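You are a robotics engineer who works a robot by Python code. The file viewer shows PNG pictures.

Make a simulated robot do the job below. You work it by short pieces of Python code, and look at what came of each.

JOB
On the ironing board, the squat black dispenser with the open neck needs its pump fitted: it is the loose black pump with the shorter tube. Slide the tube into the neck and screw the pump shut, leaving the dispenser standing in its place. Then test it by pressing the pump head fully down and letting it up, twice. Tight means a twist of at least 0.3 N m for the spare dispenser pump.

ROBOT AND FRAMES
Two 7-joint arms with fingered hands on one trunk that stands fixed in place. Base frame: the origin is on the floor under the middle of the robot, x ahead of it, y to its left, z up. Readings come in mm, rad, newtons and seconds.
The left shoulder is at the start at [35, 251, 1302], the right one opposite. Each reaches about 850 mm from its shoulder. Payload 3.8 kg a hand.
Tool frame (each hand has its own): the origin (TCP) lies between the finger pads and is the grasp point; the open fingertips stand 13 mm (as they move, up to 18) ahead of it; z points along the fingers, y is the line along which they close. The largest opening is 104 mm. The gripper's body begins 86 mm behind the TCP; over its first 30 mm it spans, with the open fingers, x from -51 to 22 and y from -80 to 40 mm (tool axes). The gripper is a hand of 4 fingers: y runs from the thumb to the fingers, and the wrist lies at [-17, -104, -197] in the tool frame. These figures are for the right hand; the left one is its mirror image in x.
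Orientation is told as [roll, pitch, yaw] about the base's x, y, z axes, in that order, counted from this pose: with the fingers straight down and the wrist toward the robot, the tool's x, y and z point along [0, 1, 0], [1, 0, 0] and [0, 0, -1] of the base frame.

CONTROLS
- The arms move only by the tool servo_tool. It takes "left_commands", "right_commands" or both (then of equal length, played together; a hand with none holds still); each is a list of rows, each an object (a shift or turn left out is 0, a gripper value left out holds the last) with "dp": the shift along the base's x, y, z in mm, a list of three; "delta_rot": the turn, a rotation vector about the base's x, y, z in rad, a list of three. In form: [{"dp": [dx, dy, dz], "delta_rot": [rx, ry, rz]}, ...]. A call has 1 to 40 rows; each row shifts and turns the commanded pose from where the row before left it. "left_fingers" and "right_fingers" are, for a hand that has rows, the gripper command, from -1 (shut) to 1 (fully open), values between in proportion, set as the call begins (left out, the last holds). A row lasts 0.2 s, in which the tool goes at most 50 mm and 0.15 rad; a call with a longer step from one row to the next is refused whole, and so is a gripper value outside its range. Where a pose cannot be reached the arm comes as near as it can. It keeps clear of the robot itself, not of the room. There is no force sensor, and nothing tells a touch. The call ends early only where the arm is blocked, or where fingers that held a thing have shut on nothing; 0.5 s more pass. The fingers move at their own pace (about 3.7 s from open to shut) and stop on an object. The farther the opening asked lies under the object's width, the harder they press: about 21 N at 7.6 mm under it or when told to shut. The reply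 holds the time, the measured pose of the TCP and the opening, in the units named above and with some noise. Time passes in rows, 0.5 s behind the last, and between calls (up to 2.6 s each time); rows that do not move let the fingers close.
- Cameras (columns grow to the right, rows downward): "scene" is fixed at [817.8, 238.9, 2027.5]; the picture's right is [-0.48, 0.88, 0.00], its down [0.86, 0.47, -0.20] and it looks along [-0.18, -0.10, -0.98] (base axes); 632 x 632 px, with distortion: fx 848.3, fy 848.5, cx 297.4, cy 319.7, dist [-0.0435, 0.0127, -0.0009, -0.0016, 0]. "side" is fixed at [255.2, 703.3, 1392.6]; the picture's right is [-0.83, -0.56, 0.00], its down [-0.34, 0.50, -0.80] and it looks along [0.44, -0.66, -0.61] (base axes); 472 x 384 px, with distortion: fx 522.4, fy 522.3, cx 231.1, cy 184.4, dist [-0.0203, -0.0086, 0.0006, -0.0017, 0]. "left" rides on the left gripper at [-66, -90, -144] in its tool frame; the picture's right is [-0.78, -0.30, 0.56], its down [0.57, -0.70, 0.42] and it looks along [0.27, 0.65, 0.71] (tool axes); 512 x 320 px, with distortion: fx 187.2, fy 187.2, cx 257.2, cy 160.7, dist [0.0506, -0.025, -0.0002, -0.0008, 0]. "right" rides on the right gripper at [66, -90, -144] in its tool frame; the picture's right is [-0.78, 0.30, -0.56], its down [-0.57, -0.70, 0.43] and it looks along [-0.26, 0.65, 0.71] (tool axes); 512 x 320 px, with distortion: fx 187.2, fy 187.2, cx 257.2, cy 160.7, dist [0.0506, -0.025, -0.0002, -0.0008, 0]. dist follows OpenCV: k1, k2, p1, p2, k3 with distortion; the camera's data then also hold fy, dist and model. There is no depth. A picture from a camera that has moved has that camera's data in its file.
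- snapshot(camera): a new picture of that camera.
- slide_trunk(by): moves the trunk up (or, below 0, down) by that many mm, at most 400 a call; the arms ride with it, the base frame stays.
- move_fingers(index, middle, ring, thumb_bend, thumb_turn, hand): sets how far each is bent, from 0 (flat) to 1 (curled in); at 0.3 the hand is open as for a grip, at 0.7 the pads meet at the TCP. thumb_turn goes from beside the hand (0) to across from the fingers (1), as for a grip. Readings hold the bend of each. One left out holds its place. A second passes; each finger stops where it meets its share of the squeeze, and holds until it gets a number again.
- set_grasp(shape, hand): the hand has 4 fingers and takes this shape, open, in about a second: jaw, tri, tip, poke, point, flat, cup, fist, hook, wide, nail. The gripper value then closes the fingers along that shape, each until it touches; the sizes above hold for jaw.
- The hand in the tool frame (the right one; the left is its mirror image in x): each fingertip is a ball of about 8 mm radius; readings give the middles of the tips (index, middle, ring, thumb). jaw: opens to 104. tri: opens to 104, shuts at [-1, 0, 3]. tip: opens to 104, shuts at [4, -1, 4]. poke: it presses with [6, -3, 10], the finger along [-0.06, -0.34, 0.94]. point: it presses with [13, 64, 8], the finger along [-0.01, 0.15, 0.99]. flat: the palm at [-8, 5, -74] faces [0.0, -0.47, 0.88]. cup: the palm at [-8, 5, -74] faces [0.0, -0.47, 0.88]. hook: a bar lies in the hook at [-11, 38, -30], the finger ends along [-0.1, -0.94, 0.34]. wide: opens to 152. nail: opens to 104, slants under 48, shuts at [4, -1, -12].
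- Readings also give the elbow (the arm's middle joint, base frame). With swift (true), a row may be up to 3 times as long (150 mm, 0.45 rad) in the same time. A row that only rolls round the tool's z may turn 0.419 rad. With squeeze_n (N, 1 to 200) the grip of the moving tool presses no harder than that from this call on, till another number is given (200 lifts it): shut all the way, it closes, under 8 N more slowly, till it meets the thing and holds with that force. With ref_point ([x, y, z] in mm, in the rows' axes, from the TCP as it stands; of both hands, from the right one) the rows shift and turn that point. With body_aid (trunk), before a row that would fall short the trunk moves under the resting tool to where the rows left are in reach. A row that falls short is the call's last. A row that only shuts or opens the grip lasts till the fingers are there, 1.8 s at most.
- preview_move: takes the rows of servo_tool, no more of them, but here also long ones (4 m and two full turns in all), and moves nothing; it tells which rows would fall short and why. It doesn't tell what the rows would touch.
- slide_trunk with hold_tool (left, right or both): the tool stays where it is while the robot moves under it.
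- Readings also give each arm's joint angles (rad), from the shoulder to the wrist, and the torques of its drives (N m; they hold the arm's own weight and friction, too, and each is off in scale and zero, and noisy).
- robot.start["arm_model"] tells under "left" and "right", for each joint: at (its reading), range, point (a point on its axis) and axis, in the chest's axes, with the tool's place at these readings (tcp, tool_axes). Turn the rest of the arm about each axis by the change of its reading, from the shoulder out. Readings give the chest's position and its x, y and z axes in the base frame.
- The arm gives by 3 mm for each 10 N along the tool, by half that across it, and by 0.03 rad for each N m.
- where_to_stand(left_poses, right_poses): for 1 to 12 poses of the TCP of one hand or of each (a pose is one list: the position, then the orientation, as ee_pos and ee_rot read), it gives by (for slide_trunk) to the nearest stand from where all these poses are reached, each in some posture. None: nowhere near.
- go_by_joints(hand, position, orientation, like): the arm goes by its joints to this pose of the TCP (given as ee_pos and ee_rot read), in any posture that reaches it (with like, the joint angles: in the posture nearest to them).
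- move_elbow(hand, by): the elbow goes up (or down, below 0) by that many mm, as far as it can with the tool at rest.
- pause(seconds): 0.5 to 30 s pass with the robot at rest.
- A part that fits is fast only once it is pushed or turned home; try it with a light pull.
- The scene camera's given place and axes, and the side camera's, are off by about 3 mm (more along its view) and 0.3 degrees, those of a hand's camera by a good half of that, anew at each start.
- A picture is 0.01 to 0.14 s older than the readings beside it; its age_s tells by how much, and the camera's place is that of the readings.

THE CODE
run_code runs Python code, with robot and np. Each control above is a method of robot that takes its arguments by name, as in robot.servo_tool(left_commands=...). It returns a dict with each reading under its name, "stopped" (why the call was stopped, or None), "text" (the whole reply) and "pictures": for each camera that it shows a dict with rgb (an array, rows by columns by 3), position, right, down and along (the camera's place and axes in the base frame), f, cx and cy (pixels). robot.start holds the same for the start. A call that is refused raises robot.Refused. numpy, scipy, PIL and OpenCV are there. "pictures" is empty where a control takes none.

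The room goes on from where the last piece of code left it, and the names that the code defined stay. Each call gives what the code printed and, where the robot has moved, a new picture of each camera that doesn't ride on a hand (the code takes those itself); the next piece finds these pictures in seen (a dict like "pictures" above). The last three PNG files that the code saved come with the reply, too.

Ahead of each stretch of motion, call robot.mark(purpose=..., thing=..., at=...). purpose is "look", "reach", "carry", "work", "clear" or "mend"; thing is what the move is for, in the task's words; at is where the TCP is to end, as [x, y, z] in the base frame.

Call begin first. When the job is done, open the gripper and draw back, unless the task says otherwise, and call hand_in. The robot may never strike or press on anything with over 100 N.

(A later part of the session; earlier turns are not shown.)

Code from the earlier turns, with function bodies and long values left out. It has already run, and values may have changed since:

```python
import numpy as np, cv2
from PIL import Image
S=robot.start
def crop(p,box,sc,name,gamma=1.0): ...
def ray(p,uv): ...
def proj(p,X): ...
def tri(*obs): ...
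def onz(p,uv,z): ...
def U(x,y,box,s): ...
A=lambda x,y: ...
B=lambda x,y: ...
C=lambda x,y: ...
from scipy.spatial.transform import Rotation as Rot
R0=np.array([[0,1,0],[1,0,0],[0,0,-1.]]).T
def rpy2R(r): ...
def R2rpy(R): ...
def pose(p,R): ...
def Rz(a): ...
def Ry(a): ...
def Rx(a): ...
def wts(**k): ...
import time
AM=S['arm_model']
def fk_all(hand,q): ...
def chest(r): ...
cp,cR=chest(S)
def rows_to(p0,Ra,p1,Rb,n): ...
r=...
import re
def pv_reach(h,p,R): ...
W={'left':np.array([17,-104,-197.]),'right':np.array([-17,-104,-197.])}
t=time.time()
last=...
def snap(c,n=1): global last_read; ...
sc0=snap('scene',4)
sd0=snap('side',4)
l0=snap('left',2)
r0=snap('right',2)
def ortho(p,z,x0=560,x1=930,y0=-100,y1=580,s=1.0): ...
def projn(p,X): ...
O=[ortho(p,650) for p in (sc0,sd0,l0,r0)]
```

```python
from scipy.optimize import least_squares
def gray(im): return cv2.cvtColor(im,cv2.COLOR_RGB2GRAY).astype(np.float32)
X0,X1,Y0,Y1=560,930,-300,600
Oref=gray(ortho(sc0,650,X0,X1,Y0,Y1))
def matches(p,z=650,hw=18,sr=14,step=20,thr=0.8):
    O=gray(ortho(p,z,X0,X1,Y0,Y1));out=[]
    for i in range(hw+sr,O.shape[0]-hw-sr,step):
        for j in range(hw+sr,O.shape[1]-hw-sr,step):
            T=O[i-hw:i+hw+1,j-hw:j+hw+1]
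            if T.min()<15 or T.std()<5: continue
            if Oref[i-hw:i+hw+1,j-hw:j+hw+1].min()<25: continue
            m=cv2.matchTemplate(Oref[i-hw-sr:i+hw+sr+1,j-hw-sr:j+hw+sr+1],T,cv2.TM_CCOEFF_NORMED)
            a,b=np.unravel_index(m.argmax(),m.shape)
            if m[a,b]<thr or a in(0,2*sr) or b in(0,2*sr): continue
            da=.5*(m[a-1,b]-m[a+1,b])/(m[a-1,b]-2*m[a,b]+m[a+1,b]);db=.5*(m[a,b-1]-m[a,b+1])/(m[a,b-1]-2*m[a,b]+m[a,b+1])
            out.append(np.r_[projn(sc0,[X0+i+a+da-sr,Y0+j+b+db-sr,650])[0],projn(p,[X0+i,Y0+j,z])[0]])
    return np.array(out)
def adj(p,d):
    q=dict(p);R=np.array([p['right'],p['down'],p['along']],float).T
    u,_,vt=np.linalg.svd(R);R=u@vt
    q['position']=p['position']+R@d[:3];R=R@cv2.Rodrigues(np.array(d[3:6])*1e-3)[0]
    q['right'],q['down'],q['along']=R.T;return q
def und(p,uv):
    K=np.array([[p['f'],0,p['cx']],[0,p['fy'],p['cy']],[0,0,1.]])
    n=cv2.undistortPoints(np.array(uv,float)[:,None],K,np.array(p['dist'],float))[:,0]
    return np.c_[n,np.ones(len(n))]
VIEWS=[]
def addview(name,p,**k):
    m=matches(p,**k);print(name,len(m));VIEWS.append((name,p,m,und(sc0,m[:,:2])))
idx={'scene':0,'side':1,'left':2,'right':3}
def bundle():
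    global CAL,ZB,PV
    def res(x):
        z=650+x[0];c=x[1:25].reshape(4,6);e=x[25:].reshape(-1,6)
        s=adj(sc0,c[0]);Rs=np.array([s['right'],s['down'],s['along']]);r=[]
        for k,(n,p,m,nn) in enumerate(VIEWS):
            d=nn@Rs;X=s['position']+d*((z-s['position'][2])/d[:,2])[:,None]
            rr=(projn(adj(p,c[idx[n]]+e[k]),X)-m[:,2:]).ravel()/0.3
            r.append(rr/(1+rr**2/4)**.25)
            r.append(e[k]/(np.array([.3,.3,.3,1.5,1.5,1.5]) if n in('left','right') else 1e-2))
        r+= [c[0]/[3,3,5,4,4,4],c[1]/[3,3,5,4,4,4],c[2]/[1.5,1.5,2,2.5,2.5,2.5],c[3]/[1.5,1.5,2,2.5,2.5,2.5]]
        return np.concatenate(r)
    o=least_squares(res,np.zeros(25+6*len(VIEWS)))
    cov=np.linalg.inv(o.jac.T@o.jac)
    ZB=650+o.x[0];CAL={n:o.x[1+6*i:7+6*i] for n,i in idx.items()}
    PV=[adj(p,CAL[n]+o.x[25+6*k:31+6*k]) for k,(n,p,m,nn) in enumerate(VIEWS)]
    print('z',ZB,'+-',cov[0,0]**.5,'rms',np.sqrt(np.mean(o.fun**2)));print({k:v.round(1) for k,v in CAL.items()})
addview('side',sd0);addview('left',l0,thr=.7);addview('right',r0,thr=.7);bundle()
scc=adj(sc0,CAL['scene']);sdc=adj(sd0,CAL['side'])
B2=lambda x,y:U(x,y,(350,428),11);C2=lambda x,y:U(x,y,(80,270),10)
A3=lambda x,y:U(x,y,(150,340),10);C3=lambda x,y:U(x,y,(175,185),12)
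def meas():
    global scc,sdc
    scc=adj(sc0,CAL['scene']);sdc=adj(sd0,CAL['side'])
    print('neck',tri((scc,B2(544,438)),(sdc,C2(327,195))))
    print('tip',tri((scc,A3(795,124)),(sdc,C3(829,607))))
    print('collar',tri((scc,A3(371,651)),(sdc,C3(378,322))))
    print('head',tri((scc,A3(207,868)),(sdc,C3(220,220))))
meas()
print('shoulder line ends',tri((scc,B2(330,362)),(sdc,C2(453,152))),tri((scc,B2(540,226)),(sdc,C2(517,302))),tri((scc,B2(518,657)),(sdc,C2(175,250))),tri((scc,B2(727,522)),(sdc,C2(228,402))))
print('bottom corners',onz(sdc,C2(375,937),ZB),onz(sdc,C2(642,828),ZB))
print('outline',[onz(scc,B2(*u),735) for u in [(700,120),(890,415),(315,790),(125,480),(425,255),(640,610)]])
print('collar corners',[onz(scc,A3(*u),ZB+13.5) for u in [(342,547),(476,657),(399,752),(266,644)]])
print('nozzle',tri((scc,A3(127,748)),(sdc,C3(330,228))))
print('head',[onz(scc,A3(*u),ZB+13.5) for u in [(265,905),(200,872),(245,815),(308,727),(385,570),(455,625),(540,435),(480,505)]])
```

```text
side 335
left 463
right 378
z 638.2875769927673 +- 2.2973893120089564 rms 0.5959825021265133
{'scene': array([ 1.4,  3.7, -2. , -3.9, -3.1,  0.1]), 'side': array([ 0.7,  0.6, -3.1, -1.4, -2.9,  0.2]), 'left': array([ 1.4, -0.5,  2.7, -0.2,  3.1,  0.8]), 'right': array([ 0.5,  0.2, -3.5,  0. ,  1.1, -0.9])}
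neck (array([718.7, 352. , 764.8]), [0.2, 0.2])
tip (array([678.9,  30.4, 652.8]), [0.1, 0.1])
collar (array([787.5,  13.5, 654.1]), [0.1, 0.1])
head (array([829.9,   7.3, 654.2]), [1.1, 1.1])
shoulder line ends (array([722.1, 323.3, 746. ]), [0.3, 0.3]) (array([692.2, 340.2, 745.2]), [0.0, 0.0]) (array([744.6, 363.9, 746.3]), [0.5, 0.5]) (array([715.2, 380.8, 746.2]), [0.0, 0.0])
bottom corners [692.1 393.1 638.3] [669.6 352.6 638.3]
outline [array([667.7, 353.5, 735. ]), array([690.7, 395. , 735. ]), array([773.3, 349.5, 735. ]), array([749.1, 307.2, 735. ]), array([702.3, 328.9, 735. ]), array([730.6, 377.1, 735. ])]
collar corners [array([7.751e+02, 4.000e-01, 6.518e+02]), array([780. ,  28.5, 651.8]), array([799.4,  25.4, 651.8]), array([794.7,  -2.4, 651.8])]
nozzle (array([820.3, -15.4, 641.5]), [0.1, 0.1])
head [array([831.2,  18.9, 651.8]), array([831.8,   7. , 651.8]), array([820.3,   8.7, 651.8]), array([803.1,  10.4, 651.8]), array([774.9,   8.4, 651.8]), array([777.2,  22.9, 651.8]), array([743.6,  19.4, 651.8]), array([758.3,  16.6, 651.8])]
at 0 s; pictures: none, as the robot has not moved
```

```python
from scipy.spatial.transform import Slerp
from scipy.interpolate import PchipInterpolator,CubicSpline
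cur=S
def P(h): return np.array(cur[h+'_ee_pos'],float)
def RR(h): return rpy2R(cur[h+'_ee_rot'])
CMD={h:(P(h),RR(h)) for h in('left','right')}
def sync(*hs):
    for h in hs or ('left','right'): CMD[h]=(P(h),RR(h))
def show(r,hs=('left','right')):
    global cur
    cur=r;print('t',r['clock'],'stopped',r['stopped'])
    for h in hs: print(h,r[h+'_ee_pos'],np.degrees(r[h+'_ee_rot']).round(1),'w',r[h+'_width'],'q',r[h+'_joint angles'],'elbow',r[h+'_elbow'],'\n   bend',r[h+'_bend'],'tips',r[h+'_fingertips'],'tq',r[h+'_joint torques'])
    print('chest',r['chest position'],r['chest axes'][2],r['trunk travel left (down, up)'])
    known=set(S.keys())
    for k in r:
        if k not in known: print('  *',k,r[k])
def path(start,wps,v=30,w=0.10,n=None):
    ps=[np.array(start[0],float)]+[np.array(a,float) for a,b in wps];Rs=[start[1]]+[b for a,b in wps]
    L=[max(np.linalg.norm(ps[i+1]-ps[i])/v,Rot.from_matrix(Rs[i+1]@Rs[i].T).magnitude()/w,1e-3) for i in range(len(wps))]
    s=np.r_[0,np.cumsum(L)]
    n=n or int(np.ceil(s[-1]))+2
    sp=np.minimum(1,np.minimum(np.arange(n)+1,n-np.arange(n))/3.);u=np.cumsum(sp)/sp.sum()*s[-1];u[-1]=s[-1]
    pp=PchipInterpolator(s,np.array(ps))(u);rr=Slerp(s,Rot.from_matrix(Rs))(u).as_matrix()
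    return list(zip(pp,rr))
def torows(start,poses):
    rows=[];p,R=start
    for q,Q in poses:
        rows.append({'dp':[float(x) for x in q-p],'delta_rot':[float(x) for x in Rot.from_matrix(Q@R.T).as_rotvec()]});p,R=q,Q
    return rows
def prev(**hp):
    r=robot.preview_move(**{h+'_commands':torows(CMD[h],ps) for h,ps in hp.items()});return r['text']
def run(left=None,right=None,**k):
    hp={h:ps for h,ps in(('left',left),('right',right)) if ps is not None}
    r=robot.servo_tool(**{h+'_commands':torows(CMD[h],ps) for h,ps in hp.items()},**k)
    for h,ps in hp.items(): CMD[h]=ps[-1]
    show(r,hp.keys())
    for h in hp: print(h,'err',(P(h)-CMD[h][0]).round(1),np.degrees(Rot.from_matrix(RR(h)@CMD[h][1].T).as_rotvec()).round(2))
    return r
pl=path(CMD['left'],[([630,190,1070],Rz(-45)@R0)],v=38)
t=prev(left=pl);print(t)
if 'short' not in t:
    robot.mark(purpose='reach',thing='loose black pump with the shorter tube',at=[630,190,790])
    run(left=pl)
    show(robot.slide_trunk(by=-280));sync()
```

```text
every row is in reach
left fingertips at the last pose, as now bent (base frame): [[662.0, 140.0, 1069.0], [679.0, 156.0, 1068.0], [696.0, 173.0, 1072.0], [586.0, 233.0, 1071.0]]
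t 3.4 stopped None
left [627.1, 191.1, 1070.9] [  0.2   0.2 -44.9] w 103.7 q [1.042, 0.429, -0.579, 1.309, 1.016, -1.412, -0.326] elbow [300.5, 368.6, 1162.5] 
   bend [0.3, 0.3, 0.3, 0.3, 0.98] tips [[-11.9, 58.2, 2.3], [11.6, 60.2, 4.1], [35.5, 59.0, 0.4], [0.0, -60.3, 1.2]] tq [15.27, 1.8, 7.22, 3.42, 0.48, 0.6, 0.08]
chest [18.9, 0.4, 1301.9] [0.0425, 0.0004, 0.9991] [-452.0, 304.0]
  * left joints allow a turn about the tool's z of [0.873, -2.443]
left err [-2.9  1.1  0.9] [0.24 0.   0.14]
t 7.4 stopped None
left [627.8, 190.5, 793.1] [  0.2   0.3 -44.7] w 103.7 q [1.063, 0.529, -0.476, 1.73, 0.993, -1.539, -0.145] elbow [340.7, 399.3, 839.7] 
   bend [0.3, 0.3, 0.3, 0.3, 0.98] tips [[-11.9, 58.2, 2.3], [11.6, 60.2, 4.1], [35.5, 59.0, 0.4], [0.0, -60.3, 1.2]] tq [12.78, 2.08, 6.87, 2.82, 0.17, 0.71, 0.01]
right [587.4, -109.0, 723.3] [-0.2 -0.1  0.1] w 103.8 q [0.77, 0.155, -0.546, 1.955, 0.061, -1.758, 0.574] elbow [292.7, -288.7, 748.1] 
   bend [0.3, 0.3, 0.3, 0.3, 0.98] tips [[11.6, 60.1, 3.2], [-11.1, 60.4, 4.0], [-34.3, 60.1, -0.2], [0.4, -59.9, 0.8]] tq [12.28, -1.47, 3.55, 5.4, -0.25, 0.77, 0.05]
chest [99.6, 0.2, 1021.8] [0.2579, 0.0004, 0.9662] [-172.0, 584.0]
at 7 s; pictures: scene, side
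```

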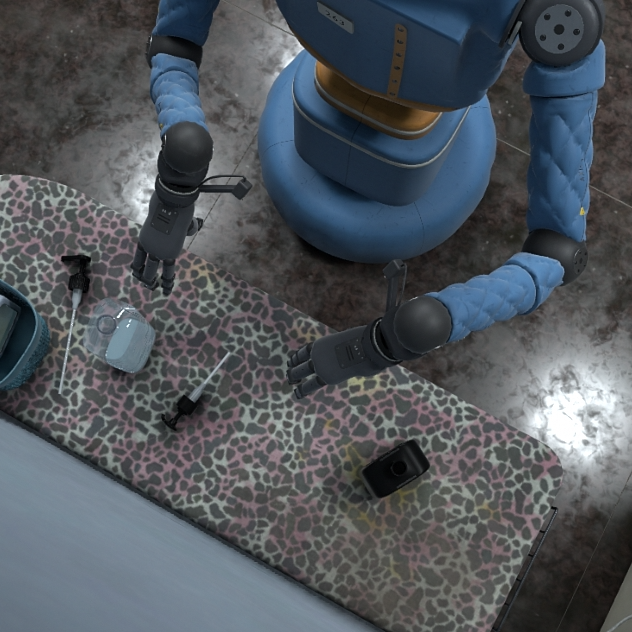

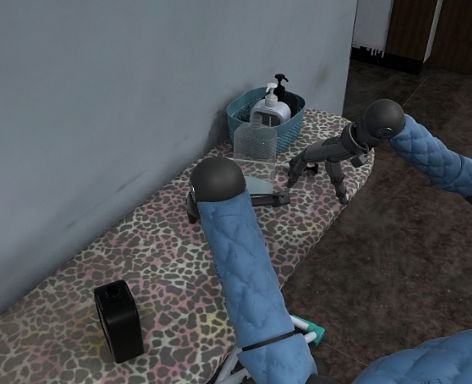

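```python
l1=snap('left',2);r1=snap('right',2)
show(robot.slide_trunk(by=-172,hold_tool='both'));print(cur['text'][:300]);sync()
addview('left',l1,z=638);addview('right',r1,z=638);bundle();meas()
def two(a,b,name,g=0.7):
    im=np.vstack([a['rgb'],b['rgb']]);im=(255*(im/255.)**g).astype(np.uint8)
    Image.fromarray(cv2.resize(im,None,fx=2,fy=2,interpolation=cv2.INTER_CUBIC)).save(name)
two(l1,r1,'a.png')
```

```text
t 9.1 stopped None
left [628.3, 190.8, 792.4] [  0.2   0.3 -44.7] w 103.7 q [1.215, 0.546, -0.435, 1.843, 1.059, -1.686, -0.04] elbow [377.7, 413.2, 801.0] 
   bend [0.3, 0.3, 0.3, 0.3, 0.98] tips [[-11.9, 58.2, 2.3], [11.6, 60.2, 4.1], [35.5, 59.0, 0.4], [0.0, -60.3, 1.2]] tq [12.63, 2.02, 7.09, 2.21, 0.05, 0.67, 0.04]
right [587.3, -108.5, 723.3] [-0.2  0.   0.1] w 103.8 q [0.916, 0.117, -0.52, 2.096, 0.075, -1.983, 0.557] elbow [340.5, -274.8, 702.9] 
   bend [0.3, 0.3, 0.3, 0.3, 0.98] tips [[11.6, 60.1, 3.2], [-11.1, 60.4, 4.0], [-34.3, 60.1, -0.2], [0.4, -59.9, 0.8]] tq [11.97, -1.3, 3.52, 4.75, -0.27, 0.82, 0.05]
chest [126.4, 0.5, 963.1] [0.3288, 0.0005, 0.9444] [-111.0, 645.0]
  * right hand out of reach, approached as far as the arm can row 1
clock: 9.1
left_ee_pos: [628.3, 190.8, 792.4]
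left_ee_rot: [0.004, 0.006, -0.781]
left_width: 103.7
left_shape: jaw
left_bend: [0.3, 0.3, 0.3, 0.3, 0.98]
left_fingertips: [[-11.9, 58.2, 2.3], [11.6, 60.2, 4.1], [35.5, 59.0, 0.4], [0.0, -60.3, 1.2]]
left_joint angles: [1.215, 0.546, -0.435, 1.843, 1.
left 190
right 190
z 640.5731916798576 +- 1.2735774003576217 rms 0.5327638089687226
{'scene': array([ 1.3,  3.5,  0.5, -2.7, -2.2,  0.3]), 'side': array([ 2.1,  0.2, -2.1, -1.4, -2.7,  0.4]), 'left': array([ 1.3, -0.4,  1.9, -0.7,  3. ,  0.5]), 'right': array([-0.6,  0.6, -5.2, -0.2,  2.4,  0.4])}
neck (array([716.6, 351.5, 766.5]), [0.3, 0.3])
tip (array([676.7,  30.9, 655. ]), [0.1, 0.1])
collar (array([785. ,  14.1, 656.3]), [0.0, 0.0])
head (array([827.2,   7.9, 656.4]), [1.1, 1.1])
at 9 s; pictures: scene, side, a.png
```

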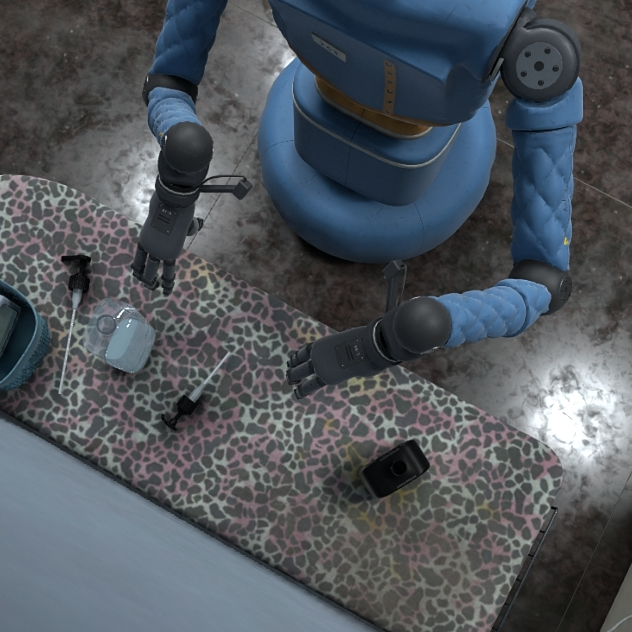

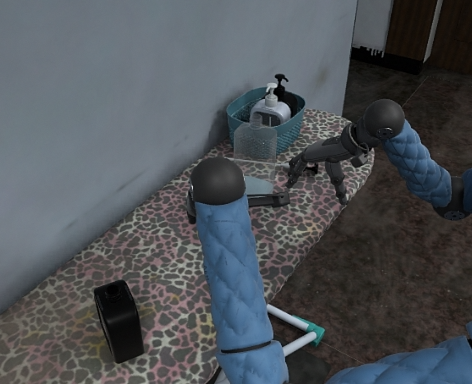

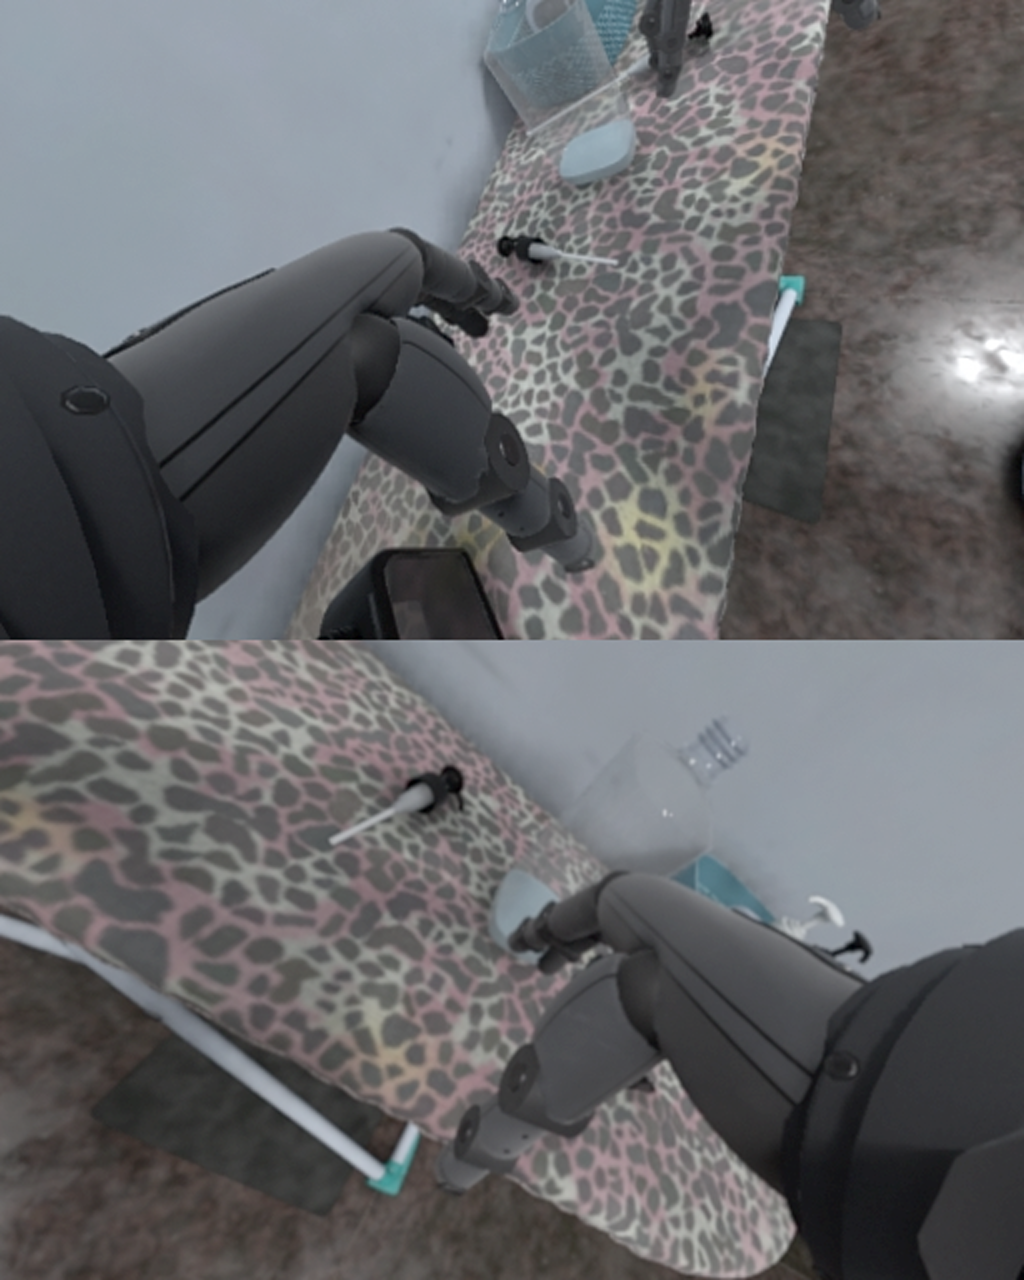

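```python
CH=(np.array([182,0.5,852.]),Ry(27.5))
def fk(h,q,ch=None):
    cp,cR=ch or CH;p,R,Pj,Ax=fk_all(h,q);return cR@p+cp,cR@R,Pj@cR.T+cp,Ax@cR.T
def lims(h,m=0.03):
    r=np.array(AM[h]['range']);return r[:,0]+m,r[:,1]-m
def ik(h,p,R,q0,ch=None,reg=0.3):
    lo,hi=lims(h);q0=np.clip(q0,lo+1e-4,hi-1e-4)
    def f(q):
        a,Bm,_,_=fk(h,q,ch);return np.r_[a-p,200*cv2.Rodrigues(Bm@R.T)[0].ravel(),reg*(q-q0)]
    def J(q):
        a,Bm,Pj,Ax=fk(h,q,ch);return np.vstack([np.cross(Ax,a-Pj).T,200*Ax.T,reg*np.eye(7)])
    o=least_squares(f,q0,jac=J,bounds=(lo,hi),max_nfev=80)
    return o.x,np.linalg.norm(o.fun[:6])
for h in('left','right'): print(fk(h,cur[h+'_joint angles'],chest(cur))[0]-P(h))
def side_R(zdir,up=1,pitch=0):
    z=np.array([np.cos(np.radians(zdir)),np.sin(np.radians(zdir)),0]);x=np.array([0,0,up*1.]);y=np.cross(z,x)
    R=np.c_[x,y,z]
    return Rot.from_rotvec(np.cross([0,0,1],z)*np.radians(pitch)).as_matrix()@R
NB=np.array([716.6,351.5,766.5]);ua=np.array([np.cos(np.radians(-29)),np.sin(np.radians(-29)),0]);un=np.array([-ua[1],ua[0],0])
q0=np.array([1.6,-0.3,-1.5,0.7,0,0,0.])
for zd in [61,66,71,76,81,86,91]:
    o=[]
    for back in [0,5,10,15]:
        p=np.array([NB[0],NB[1],715])-back*un
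        q,e=ik('right',p,side_R(zd,1,15),q0);o.append(round(e,1))
    print(zd,o,q.round(2),fk('right',q)[2][[3,5]].round())
PC=np.array([785,14.1,655.])
for tx in [0,5,10,15,20]:
    R=Rz(-99)@R0@Ry(tx)
    q,e=ik('left',PC,R,np.array(cur['left_joint angles']));print('pick',tx,R[:,2].round(2),round(e,1),q.round(2),fk('left',q)[2][[3,5]].round())
```

```text
[-3.00478484 -1.27639402  3.94363473]
[-3.22073926 -0.68319599  3.3458503 ]
61 [np.float64(35.6), np.float64(31.7), np.float64(27.9), np.float64(24.1)] [ 1.77 -0.37 -1.57  1.11 -0.05 -1.02  2.89] [[ 476. -107.  764.]
 [ 529.  187.  749.]]
66 [np.float64(26.0), np.float64(21.9), np.float64(17.9), np.float64(14.0)] [ 1.77 -0.37 -1.57  1.08 -0.04 -0.94  2.87] [[ 476. -107.  766.]
 [ 538.  185.  749.]]
71 [np.float64(17.2), np.float64(13.0), np.float64(8.8), np.float64(4.6)] [ 1.78 -0.37 -1.57  1.05 -0.02 -0.85  2.85] [[ 477. -107.  769.]
 [ 548.  183.  750.]]
76 [np.float64(9.5), np.float64(5.1), np.float64(0.7), np.float64(0.0)] [ 1.63 -0.37 -1.34  1.03 -0.09 -0.73  2.57] [[ 465. -107.  733.]
 [ 561.  175.  750.]]
81 [np.float64(3.4), np.float64(0.0), np.float64(0.0), np.float64(0.0)] [ 1.54 -0.37 -1.19  1.03 -0.03 -0.62  2.31] [[ 456. -109.  713.]
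 [ 576.  163.  750.]]
86 [np.float64(0.0), np.float64(0.0), np.float64(0.0), np.float64(0.0)] [ 1.51 -0.37 -1.09  1.    0.12 -0.53  2.06] [[ 454. -110.  706.]
 [ 592.  152.  750.]]
91 [np.float64(0.0), np.float64(0.0), np.float64(0.0), np.float64(0.0)] [ 1.51 -0.37 -1.04  0.96  0.35 -0.46  1.78] [[ 454. -111.  707.]
 [ 608.  142.  750.]]
pick 0 [ 0.  0. -1.] 8.3 [ 2.01 -0.13 -1.06  0.19  1.69 -1.5  -1.43] [[514. 181. 849.]
 [806. 117. 852.]]
pick 5 [ 0.09 -0.01 -1.  ] 0.0 [ 1.87 -0.11 -0.52  0.44  1.13 -1.57 -1.36] [[516. 199. 815.]
 [801. 117. 852.]]
pick 10 [ 0.17 -0.03 -0.98] 0.0 [ 1.76 -0.03 -0.57  0.72  1.15 -1.55 -1.27] [[513. 223. 778.]
 [784. 120. 851.]]
pick 15 [ 0.26 -0.04 -0.97] 0.0 [ 1.69  0.02 -0.6   0.9   1.15 -1.51 -1.24] [[508. 240. 756.]
 [767. 123. 849.]]
pick 20 [ 0.34 -0.05 -0.94] 0.0 [ 1.64  0.07 -0.62  1.04  1.14 -1.46 -1.22] [[503. 254. 738.]
 [751. 125. 845.]]
at 9 s; pictures: none, as the robot has not moved
```

```python
def hold_pose(nt,nf,zt=705,pitch=10,th=(0,-30,3),fi=(0,80,-9)):
    th=np.array(th,float);fi=np.array(fi,float)
    T=np.r_[NB[:2],zt]-54.5*ua+nt*un;F=np.r_[NB[:2],zt]+54.5*ua+nf*un
    d=F-T;ang=np.degrees(np.arctan2(d[1],d[0]))
    R=side_R(90,1,pitch);e=R@(fi-th);R=Rz(ang-np.degrees(np.arctan2(e[1],e[0])))@R
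    return T-R@th,R
for th,fi in [((0,-55,1),(0,55,4)),((0,-40,3),(0,70,-2)),((0,-30,3),(0,80,-9))]:
  print(th,fi)
  for nt in [-6,-10,-14]:
    o=[]
    for nf in [0,5,10,14]:
        p,R=hold_pose(nt,nf,th=th,fi=fi);q,e=ik('right',p+[-3,-1,3],R,np.array([1.7,-0.37,-1.5,1,0,-.7,2.6]),reg=.1);o.append(round(float(e),1))
    print('  ',nt,o,q.round(2),p.round(),np.degrees(np.arctan2(R[1,2],R[0,2])).round())
def sim(h,poses,q=None,ch=None,every=3):
    q=np.array(cur[h+'_joint angles']) if q is None else q
    for i,(p,R) in enumerate(poses):
        q,e=ik(h,p+[-3,-1,3],R,q,ch,reg=1)
        if i%every==0 or i==len(poses)-1 or e>1: print('  ',i,round(e,1),q.round(2),fk(h,q,ch)[2][[3,5]].round().tolist())
    return q
pH,RH=hold_pose(-12,10)
for fr in [.3,.45]:
    Rw=Slerp([0,1],Rot.from_matrix([RR('right'),RH]))(fr).as_matrix();print(Rw.round(2))
    q=sim('right',path(CMD['right'],[([600,-60,735],Rw)]),ch=chest(cur));q=sim('right',[(np.array([600,-60,735.]),Rw)],q)
Rw=Rz(20)@Ry(-25)@R0
q=sim('right',path(CMD['right'],[([610,-60,735],Rw)]),ch=chest(cur));q=sim('right',[(np.array([610,-60,735.]),Rw)],q)
q=sim('right',path((np.array([610,-60,735.]),Rw),[(pH-80*un+[0,0,15],RH),(pH,RH)]),q)
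```

```text
(0, -55, 1) (0, 55, 4)
   -6 [26.3, 23.2, 20.4, 18.5] [ 1.72 -0.37 -1.57  1.02 -0.17 -0.78  2.97] [717. 353. 705.] 70.0
   -10 [20.6, 17.7, 15.2, 13.5] [ 1.73 -0.37 -1.57  1.01 -0.17 -0.75  2.97] [716. 351. 705.] 72.0
   -14 [15.0, 12.3, 10.1, 8.6] [ 1.73 -0.37 -1.57  0.99 -0.17 -0.72  2.97] [715. 349. 705.] 74.0
(0, -40, 3) (0, 70, -2)
   -6 [22.2, 18.8, 15.8, 13.7] [ 1.72 -0.37 -1.57  1.03 -0.17 -0.74  2.96] [704. 359. 706.] 74.0
   -10 [16.2, 13.1, 10.3, 8.4] [ 1.73 -0.37 -1.57  1.02 -0.17 -0.71  2.96] [702. 357. 706.] 76.0
   -14 [10.4, 7.4, 4.9, 3.2] [ 1.73 -0.37 -1.57  1.   -0.17 -0.67  2.96] [701. 354. 706.] 78.0
(0, -30, 3) (0, 80, -9)
   -6 [18.8, 15.3, 12.3, 10.1] [ 1.72 -0.37 -1.57  1.03 -0.16 -0.69  2.95] [695. 363. 706.] 78.0
   -10 [12.7, 9.5, 6.6, 4.7] [ 1.73 -0.37 -1.57  1.01 -0.16 -0.65  2.95] [693. 361. 706.] 80.0
   -14 [6.7, 3.7, 1.2, 0.0] [ 1.67 -0.37 -1.49  1.   -0.18 -0.6   2.84] [691. 358. 706.] 82.0
[[ 0.04  1.    0.05]
 [ 0.91 -0.06  0.4 ]
 [ 0.4   0.03 -0.91]]
   0 0.0 [ 0.91  0.11 -0.51  2.1   0.08 -1.97  0.56] [[340.0, -273.0, 702.0], [480.0, -128.0, 923.0]]
   3 0.0 [ 0.84  0.05 -0.41  2.11  0.14 -1.85  0.63] [[324.0, -256.0, 690.0], [482.0, -141.0, 917.0]]
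   6 0.0 [ 0.79  0.   -0.35  2.11  0.19 -1.75  0.68] [[310.0, -243.0, 681.0], [482.0, -149.0, 908.0]]
   0 0.0 [ 1.4   0.32 -0.62  2.3   0.67 -1.98  1.29] [[460.0, -338.0, 676.0], [482.0, -149.0, 908.0]]
[[ 0.05  1.    0.08]
 [ 0.81 -0.09  0.58]
 [ 0.59  0.04 -0.81]]
   0 0.0 [ 0.91  0.11 -0.5   2.1   0.09 -1.97  0.56] [[339.0, -273.0, 702.0], [480.0, -129.0, 923.0]]
   3 0.0 [ 0.82  0.07 -0.38  2.13  0.17 -1.84  0.63] [[318.0, -261.0, 686.0], [479.0, -153.0, 914.0]]
   6 0.0 [ 0.72  0.   -0.27  2.14  0.26 -1.67  0.68] [[290.0, -245.0, 670.0], [477.0, -174.0, 893.0]]
   8 0.0 [ 0.68 -0.02 -0.23  2.14  0.29 -1.61  0.7 ] [[280.0, -238.0, 665.0], [476.0, -180.0, 883.0]]
   0 0.0 [ 1.13  0.1  -0.34  2.36  0.48 -1.98  1.07] [[415.0, -274.0, 606.0], [476.0, -180.0, 883.0]]
   0 0.0 [ 0.91  0.12 -0.53  2.11  0.08 -1.95  0.55] [[339.0, -276.0, 702.0], [477.0, -126.0, 921.0]]
   3 0.0 [ 0.84  0.18 -0.56  2.17  0.08 -1.71  0.5 ] [[320.0, -293.0, 691.0], [457.0, -130.0, 901.0]]
   6 0.0 [ 0.77  0.24 -0.59  2.2   0.09 -1.42  0.43] [[300.0, -312.0, 682.0], [446.0, -137.0, 876.0]]
   7 0.0 [ 0.77  0.25 -0.59  2.2   0.09 -1.38  0.43] [[298.0, -314.0, 681.0], [446.0, -138.0, 872.0]]
   0 0.0 [ 1.14  0.11 -0.54  2.42  0.16 -1.87  0.42] [[415.0, -271.0, 606.0], [446.0, -138.0, 872.0]]
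   0 0.0 [ 1.13  0.09 -0.54  2.41  0.15 -1.86  0.44] [[414.0, -265.0, 605.0], [447.0, -133.0, 871.0]]
   3 0.0 [ 1.07 -0.06 -0.57  2.32  0.08 -1.75  0.6 ] [[397.0, -216.0, 592.0], [457.0, -98.0, 861.0]]
   6 0.0 [ 0.97 -0.21 -0.61  2.19  0.   -1.55  0.79] [[367.0, -167.0, 582.0], [471.0, -53.0, 839.0]]
   9 0.0 [ 0.87 -0.35 -0.64  2.01 -0.07 -1.29  0.97] [[334.0, -123.0, 581.0], [484.0, -0.0, 808.0]]
   12 0.0 [ 0.92 -0.37 -0.74  1.76 -0.12 -0.99  1.38] [[341.0, -115.0, 589.0], [498.0, 62.0, 771.0]]
   15 0.0 [ 1.14 -0.37 -0.94  1.41 -0.26 -0.74  2.03] [[389.0, -112.0, 625.0], [516.0, 134.0, 739.0]]
   18 3.9 [ 1.72 -0.37 -1.57  1.03 -0.17 -0.68  2.95] [[472.0, -107.0, 752.0], [548.0, 181.0, 726.0]]
at 9 s; pictures: none, as the robot has not moved
```

```python
Rw=Rz(20)@Ry(-27)@R0
pr=path(CMD['right'],[([615,-60,735],Rw)],n=8)
pl=path(CMD['left'],[([700,110,775],Rz(-70)@R0@Ry(5))],n=8)
t=prev(left=pl,right=pr);print(t)
if 'short' not in t:
    robot.mark(purpose='reach',thing='loose black pump with the shorter tube',at=[700,110,775])
    run(left=pl,right=pr)
    show(robot.slide_trunk(by=-111,hold_tool='both'));sync()
    l2=snap('left',2);r2=snap('right',2);two(l2,r2,'a.png')
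```

```text
every row is in reach
left fingertips at the last pose, as now bent (base frame): [[709.0, 50.0, 771.0], [731.0, 57.0, 772.0], [753.0, 65.0, 778.0], [680.0, 166.0, 773.0]]
right fingertips at the last pose, as now bent (base frame): [[660.0, -30.0, 760.0], [669.0, -51.0, 759.0], [676.0, -74.0, 763.0], [564.0, -78.0, 707.0]]
t 11.7 stopped None
left [698.4, 108.9, 774.6] [  4.8  -0.4 -69.9] w 103.7 q [1.412, 0.307, -0.586, 1.368, 1.127, -1.564, -0.578] elbow [428.5, 331.7, 826.8] 
   bend [0.3, 0.3, 0.3, 0.3, 0.98] tips [[-11.9, 58.2, 2.3], [11.6, 60.2, 4.1], [35.5, 59.0, 0.4], [0.0, -60.3, 1.2]] tq [15.5, 0.49, 6.87, 2.92, 0.53, 0.57, 0.08]
right [613.4, -59.8, 734.8] [  0.2 -26.9  19.8] w 103.8 q [0.81, 0.316, -0.653, 2.204, 0.091, -1.332, 0.52] elbow [305.5, -334.4, 685.3] 
   bend [0.3, 0.3, 0.3, 0.3, 0.98] tips [[11.6, 60.1, 3.2], [-11.1, 60.4, 4.0], [-34.3, 60.1, -0.2], [0.4, -59.9, 0.8]] tq [11.45, -1.25, 4.43, 5.5, -0.52, 0.96, 0.1]
chest [128.5, 1.0, 960.1] [0.3326, 0.0001, 0.9431] [-111.0, 645.0]
  * left joints allow a turn about the tool's z of [0.873, -1.745]
  * right joints allow a turn about the tool's z of [1.396, -4.363]
left err [-1.6 -1.1 -0.4] [-0.46  0.09  0.1 ]
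right err [-1.6  0.2 -0.2] [ 0.15  0.19 -0.13]
t 13.9 stopped None
left [699.1, 109.9, 777.3] [  5.3  -0.3 -70.4] w 103.7 q [1.709, 0.305, -0.496, 1.564, 1.204, -1.812, -0.361] elbow [498.2, 337.0, 760.2] 
   bend [0.3, 0.3, 0.3, 0.3, 0.98] tips [[-11.9, 58.2, 2.3], [11.6, 60.2, 4.1], [35.5, 59.0, 0.4], [0.0, -60.3, 1.2]] tq [14.38, -0.56, 6.18, 2.02, 0.12, 0.67, 0.04]
right [612.8, -59.6, 737.3] [  0.3 -27.   19.7] w 103.8 q [1.192, 0.18, -0.583, 2.431, 0.188, -1.819, 0.506] elbow [422.5, -291.6, 614.3] 
   bend [0.3, 0.3, 0.3, 0.3, 0.98] tips [[11.6, 60.1, 3.2], [-11.1, 60.4, 4.0], [-34.3, 60.1, -0.2], [0.4, -59.9, 0.8]] tq [11.09, -1.06, 3.82, 2.83, -0.49, 1.12, 0.08]
chest [182.8, -0.4, 848.9] [0.4779, 0.0002, 0.8784] [0.0, 756.0]
at 14 s; pictures: scene, side, a.png
```

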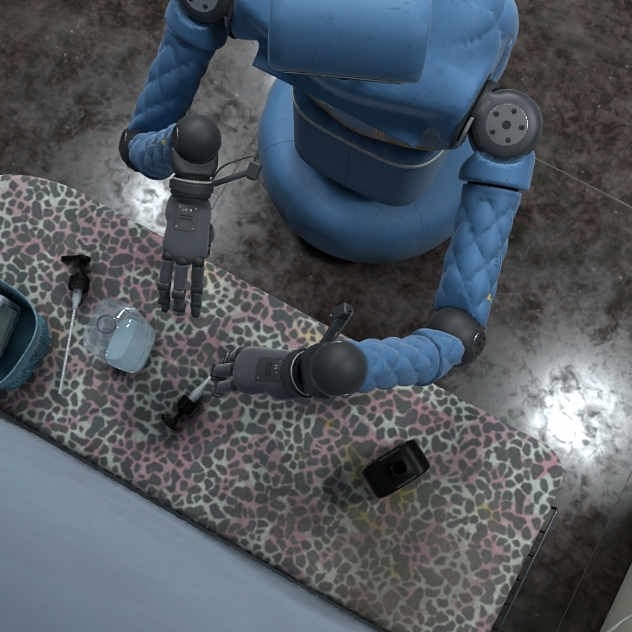

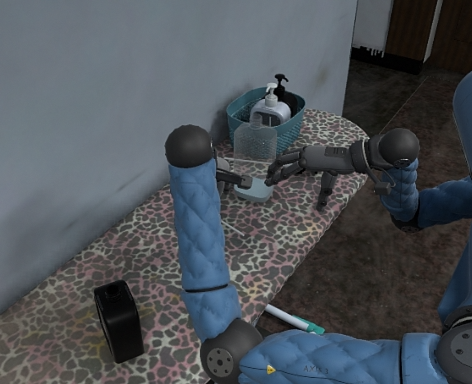

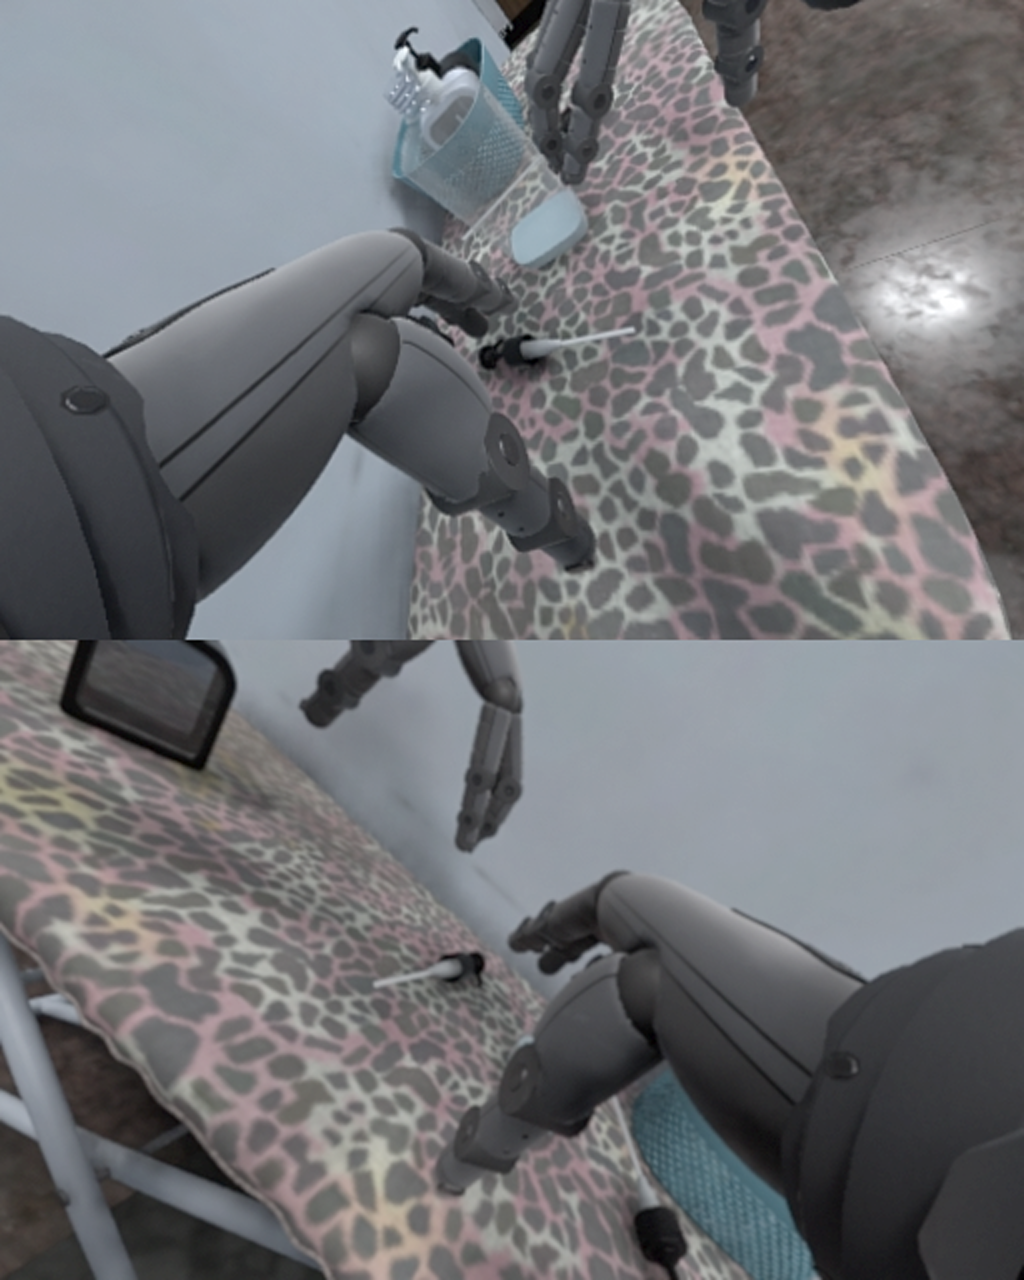

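```python
CH=chest(cur)
for h in('left','right'): print(fk(h,cur[h+'_joint angles'])[0]-P(h))
addview('left',l2,z=640);addview('right',r2,z=640);bundle();meas()
PC=np.array([785,14.1,655.])
for tx in [0,3,6,10]:
    R=Rz(-99)@R0@Ry(tx)
    print(tx,prev(left=path(CMD['left'],[(PC+[-10,5,45],R),(PC,R)])).split('\n')[0])
for th,fi in [((0,-55,1),(0,55,4)),((0,-40,3),(0,70,-2)),((0,-30,3),(0,80,-9))]:
  for nt,nf in [(-6,5),(-10,5),(-10,10),(-14,12)]:
    p,R=hold_pose(nt,nf,th=th,fi=fi,pitch=12)
    print(th,nt,nf,prev(right=path(CMD['right'],[(p-80*un+[0,0,15],R),(p,R)])).split('\n')[0][:200])
```

```text
[-2.88420521 -2.17246609  2.80939559]
[-2.6324354  -1.70995996  2.4832135 ]
left 172
right 206
z 639.9659442291864 +- 0.7496796089795306 rms 0.5075044933961887
{'scene': array([ 2.8,  4.2, -1.7, -3.1, -3. , -0.3]), 'side': array([ 1.1,  0.5, -3.9, -1.4, -3.2, -0. ]), 'left': array([-0. ,  0. ,  1.9, -1.1,  3.1,  0.3]), 'right': array([-0.8, -0.4, -5.1,  0.4,  2.6, -0.2])}
neck (array([717.5, 353. , 766.2]), [0.2, 0.2])
tip (array([677.8,  31.7, 654.4]), [0.1, 0.1])
collar (array([786.4,  15. , 655.8]), [0.0, 0.0])
head (array([828.6,   8.7, 655.9]), [1.1, 1.1])
0 left hand would fall short: row 7, 8 (row 7: the arm is stretched; short by 20.0 mm and 0.035 rad; no clear posture reaches the last pose from here; it does with the tool turned by [0.314, -0.419, 0.0] rad about the base axes; with body_aid the robot looks for a place from which the rows are in reach)
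3 left hand would fall short: row 8 (row 8: the arm is stretched; short by 9.0 mm and 0.0 rad; no clear posture reaches the last pose from here; it does with the tool turned by [-0.035, -0.262, 0.0] rad about the base axes; with body_aid the robot looks for a place from which the rows are in reach)
6 every row is in reach
10 every row is in reach
(0, -55, 1) -6 5 right hand would fall short: row 18, 19 (row 18: the arm would meet the other arm; short by 14.0 mm and 0.0 rad; no clear posture reaches the last pose from here; with body_aid the robot looks for a p
(0, -55, 1) -10 5 right hand would fall short: row 18, 19 (row 18: joint 2 at its end (1 is at the shoulder); short by 7.0 mm and 0.0 rad; no clear posture reaches the last pose from here; with body_aid the robot looks
(0, -55, 1) -10 10 right hand would fall short: row 19 (row 19: joint 2 at its end (1 is at the shoulder); short by 11.0 mm and 0.0 rad; no clear posture reaches the last pose from here; with body_aid the robot looks fo
(0, -55, 1) -14 12 right hand would fall short: row 19 (row 19: joint 2 at its end (1 is at the shoulder); short by 4.0 mm and 0.0 rad; no clear posture reaches the last pose from here; with body_aid the robot looks for
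(0, -40, 3) -6 5 right hand would fall short: row 18, 19 (row 18: joint 2 at its end (1 is at the shoulder); short by 9.0 mm and 0.0 rad; no clear posture reaches the last pose from here; with body_aid the robot looks
(0, -40, 3) -10 5 right hand would fall short: row 19 (row 19: joint 2 at its end (1 is at the shoulder); short by 11.0 mm and 0.0 rad; no clear posture reaches the last pose from here; it does with the tool turned by 
(0, -40, 3) -10 10 right hand would fall short: row 19 (row 19: joint 2 at its end (1 is at the shoulder); short by 8.0 mm and 0.0 rad; no clear posture reaches the last pose from here; with body_aid the robot looks for
(0, -40, 3) -14 12 every row is in reach
(0, -30, 3) -6 5 right hand would fall short: row 18, 19 (row 18: the arm would meet the other arm; short by 6.0 mm and 0.0 rad; no clear posture reaches the last pose from here; with body_aid the robot looks for a pl
(0, -30, 3) -10 5 right hand would fall short: row 19 (row 19: joint 2 at its end (1 is at the shoulder); short by 8.0 mm and 0.0 rad; no clear posture reaches the last pose from here; with body_aid the robot looks for
(0, -30, 3) -10 10 right hand would fall short: row 19 (row 19: the arm would meet the other arm; short by 4.0 mm and 0.0 rad; no clear posture reaches the last pose from here; with body_aid the robot looks for a place 
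(0, -30, 3) -14 12 every row is in reach
at 14 s; pictures: scene, side
```

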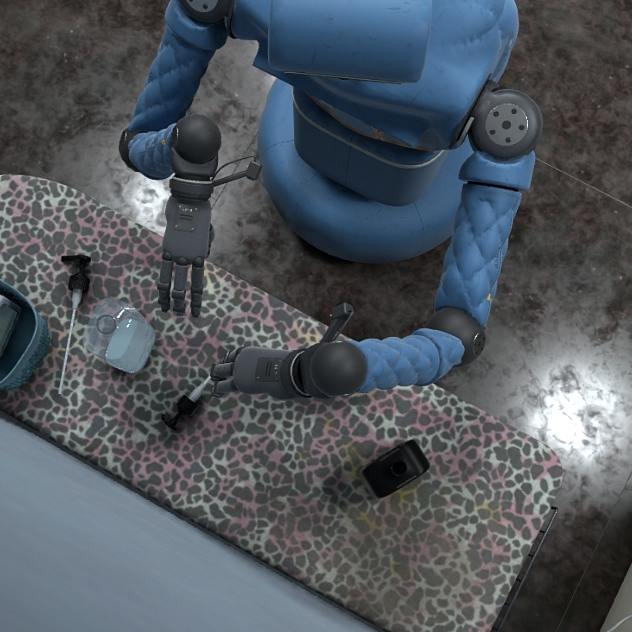

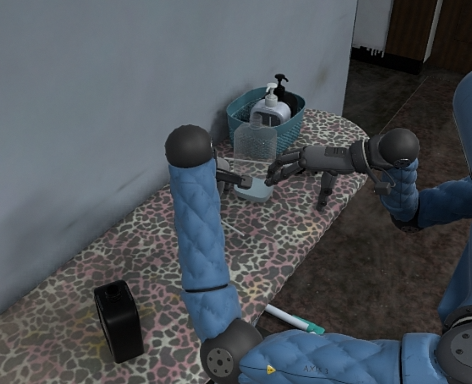

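```python
PC=np.array([786.4,15.,654.5]);RG=Rz(-98.8)@R0@Ry(7)
pl=path(CMD['left'],[(PC+[-14,4,45],Rz(-97)@R0@Ry(8))],v=26)
t=prev(left=pl);print(t)
if 'short' not in t:
    robot.mark(purpose='reach',thing='loose black pump with the shorter tube',at=[786,15,662])
    show(robot.set_grasp(shape='tri',hand='left'),['left']);sync('left')
    pl=path(CMD['left'],[(PC+[-14,4,45],Rz(-97)@R0@Ry(8))],v=26)
    run(left=pl,left_fingers=-0.05)
    l3=snap('left',3);r3=snap('right',3);two(l3,r3,'a.png')
    addview('left',l3,z=640);bundle();meas()
```

```text
every row is in reach
left fingertips at the last pose, as now bent (base frame): [[755.0, -38.0, 692.0], [778.0, -42.0, 694.0], [801.0, -45.0, 701.0], [781.0, 79.0, 696.0]]
t 14.8 stopped None
left [699.2, 109.3, 774.4] [  5.2  -0.2 -70.3] w 103.8 q [1.707, 0.305, -0.497, 1.562, 1.203, -1.81, -0.363] elbow [497.5, 332.6, 757.9] 
   bend [0.3, 0.3, 0.92, 0.3, 0.98] tips [[-11.9, 58.2, 2.3], [11.6, 60.2, 4.1], [29.7, -8.0, -47.5], [0.0, -60.3, 1.2]] tq [14.69, -0.54, 5.99, 1.91, 0.16, 0.67, 0.03]
chest [182.9, -0.4, 848.9] [0.4781, 0.0002, 0.8783] [0.0, 756.0]
t 16.9 stopped None
left [775.1, 18.6, 698.3] [  7.4   0.1 -96.7] w 49.4 q [1.878, 0.042, -0.733, 0.805, 1.344, -1.576, -1.105] elbow [518.2, 246.7, 801.8] 
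   bend [0.51, 0.51, 0.95, 0.51, 1.0] tips [[-10.2, 32.9, 4.7], [10.8, 32.9, 3.4], [29.2, -6.7, -54.4], [0.0, -32.5, 3.0]] tq [17.6, -0.8, 6.0, 3.52, 0.71, 0.45, 0.1]
chest [183.3, -0.7, 848.6] [0.4786, -0.0001, 0.878] [0.0, 756.0]
  * left joints allow a turn about the tool's z of [0.175, -3.142]
left err [ 2.7 -0.4 -1.2] [0.18 0.53 0.29]
left 120
z 639.6788806750792 +- 0.7176279634947723 rms 0.5026293225123362
{'scene': array([ 3.1,  4.4, -2.4, -3.6, -3.4, -0.6]), 'side': array([ 0.6,  0.6, -4.2, -1.4, -3.5, -0.3]), 'left': array([-0.6,  0.1,  2.4, -0.7,  3. , -0.2]), 'right': array([-0.8, -0.8, -4.5,  0.6,  2.4, -0.4])}
neck (array([718.2, 353.5, 766.1]), [0.2, 0.2])
tip (array([678.7,  32. , 654.1]), [0.1, 0.1])
collar (array([787.3,  15.3, 655.5]), [0.1, 0.1])
head (array([829.6,   9.1, 655.6]), [1.1, 1.1])
at 17 s; pictures: scene, side, a.png
```

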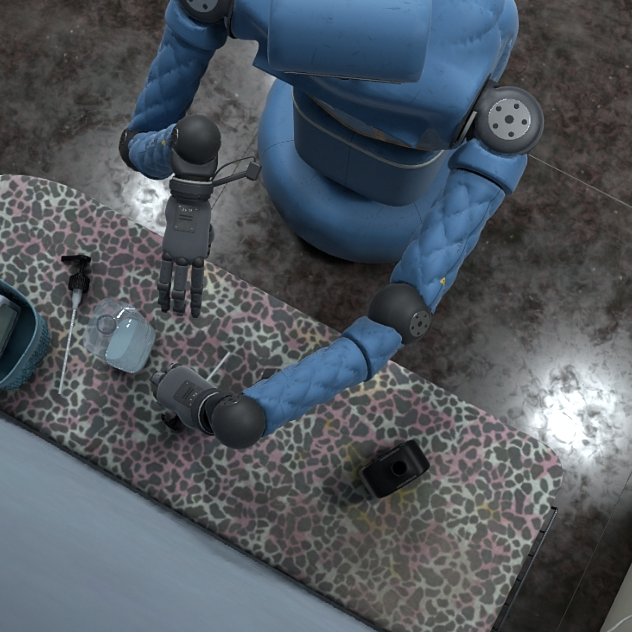

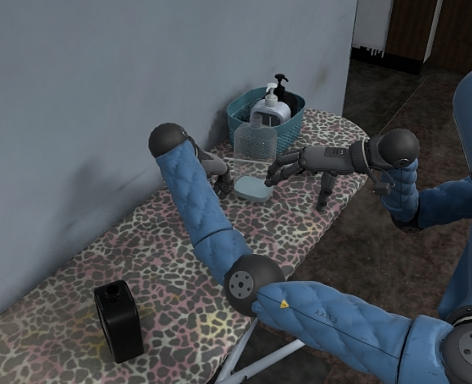

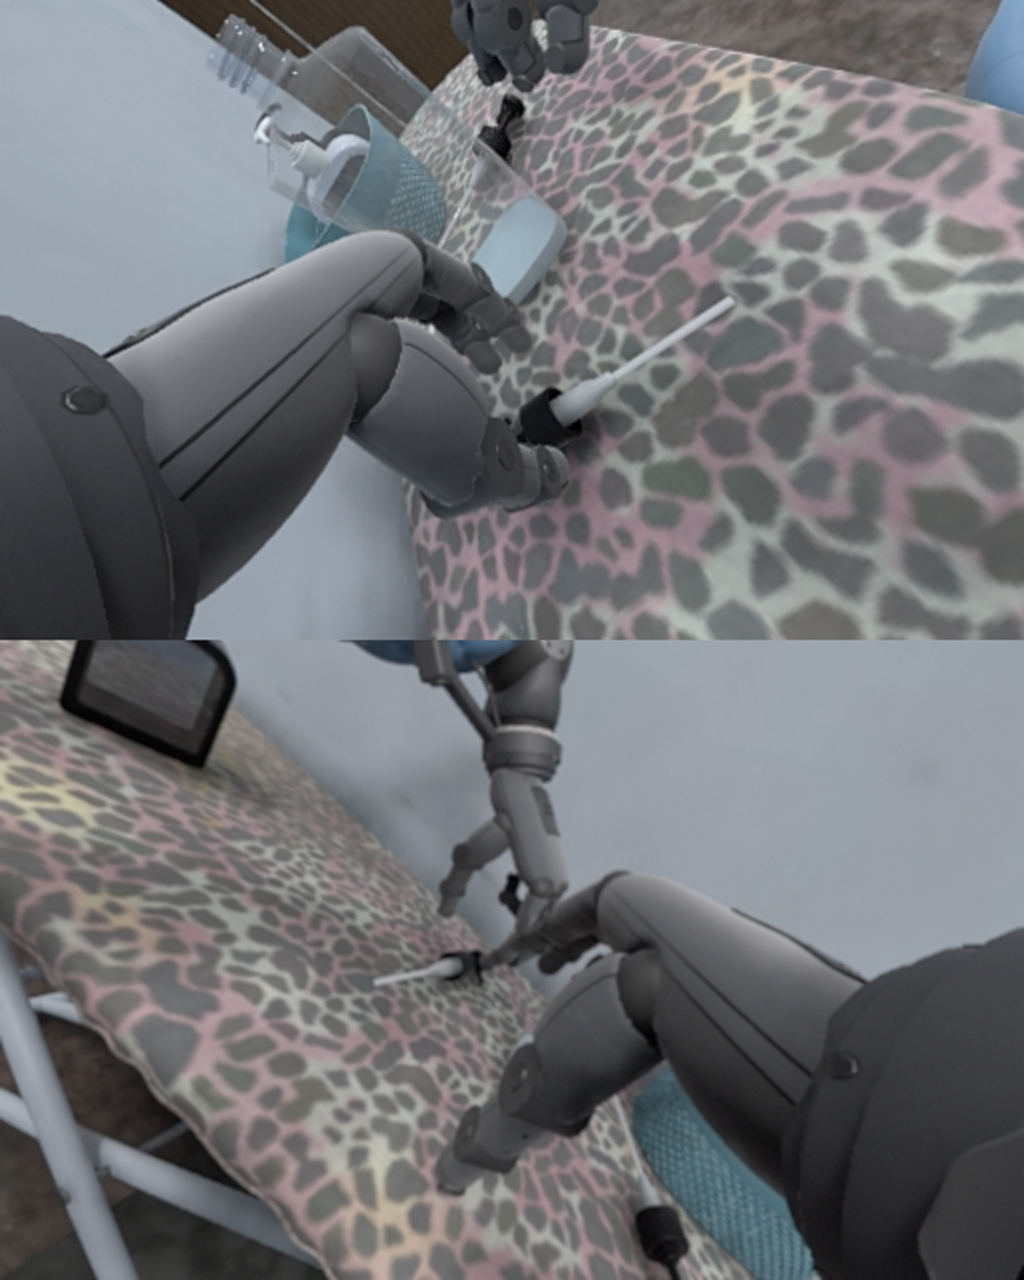

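```python
def circ(c,ax,r,n=40):
    ax=np.array(ax,float);ax/=np.linalg.norm(ax);a=np.cross(ax,[0.3,0.5,0.81]);a/=np.linalg.norm(a);b=np.cross(ax,a);t=np.linspace(0,2*np.pi,n)
    return np.array(c)+r*(np.outer(np.cos(t),a)+np.outer(np.sin(t),b))
def over(p,curves,box,s,name=None,g=0.6):
    im=p['rgb'][box[1]:box[3],box[0]:box[2]];im=(255*(im/255.)**g).astype(np.uint8)
    im=cv2.resize(im,None,fx=s,fy=s,interpolation=cv2.INTER_CUBIC)
    for c in curves:
        uv=((projn(p,c)-box[:2]+.5)*s-.5)
        if len(uv)==1: cv2.drawMarker(im,tuple(int(x) for x in uv[0].round()),(255,0,0),cv2.MARKER_CROSS,10,1)
        else: cv2.polylines(im,[uv.round().astype(np.int32)],False,(0,255,0),1)
    if name: Image.fromarray(im).save(name)
    return im
def tips(h): return np.array(cur[h+'_fingertips'])@RR(h).T+P(h)
def tipc(p,h): return [circ(t,t-p['position'],8) for t in tips(h)]
PC=np.array([787.3,15.3,654.2]);ax=np.array([829.6-678.7,9.1-32,0]);ax/=np.linalg.norm(ax)
def pumpc(c,ax): return [circ(c-9.8*ax,ax,14.2),circ(c+9.8*ax,ax,14.2),[c-110*ax],circ(c+43*ax,ax,12)]
lc=adj(l3,CAL['left'])
over(lc,pumpc(PC,ax)+tipc(lc,'left'),(220,130,380,270),7,'a.png')
print((l3['position']-P('left'))@RR('left'))
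```

```text
[ -65.98268827  -92.79007717 -142.47047564]
at 17 s; pictures: a.png
```

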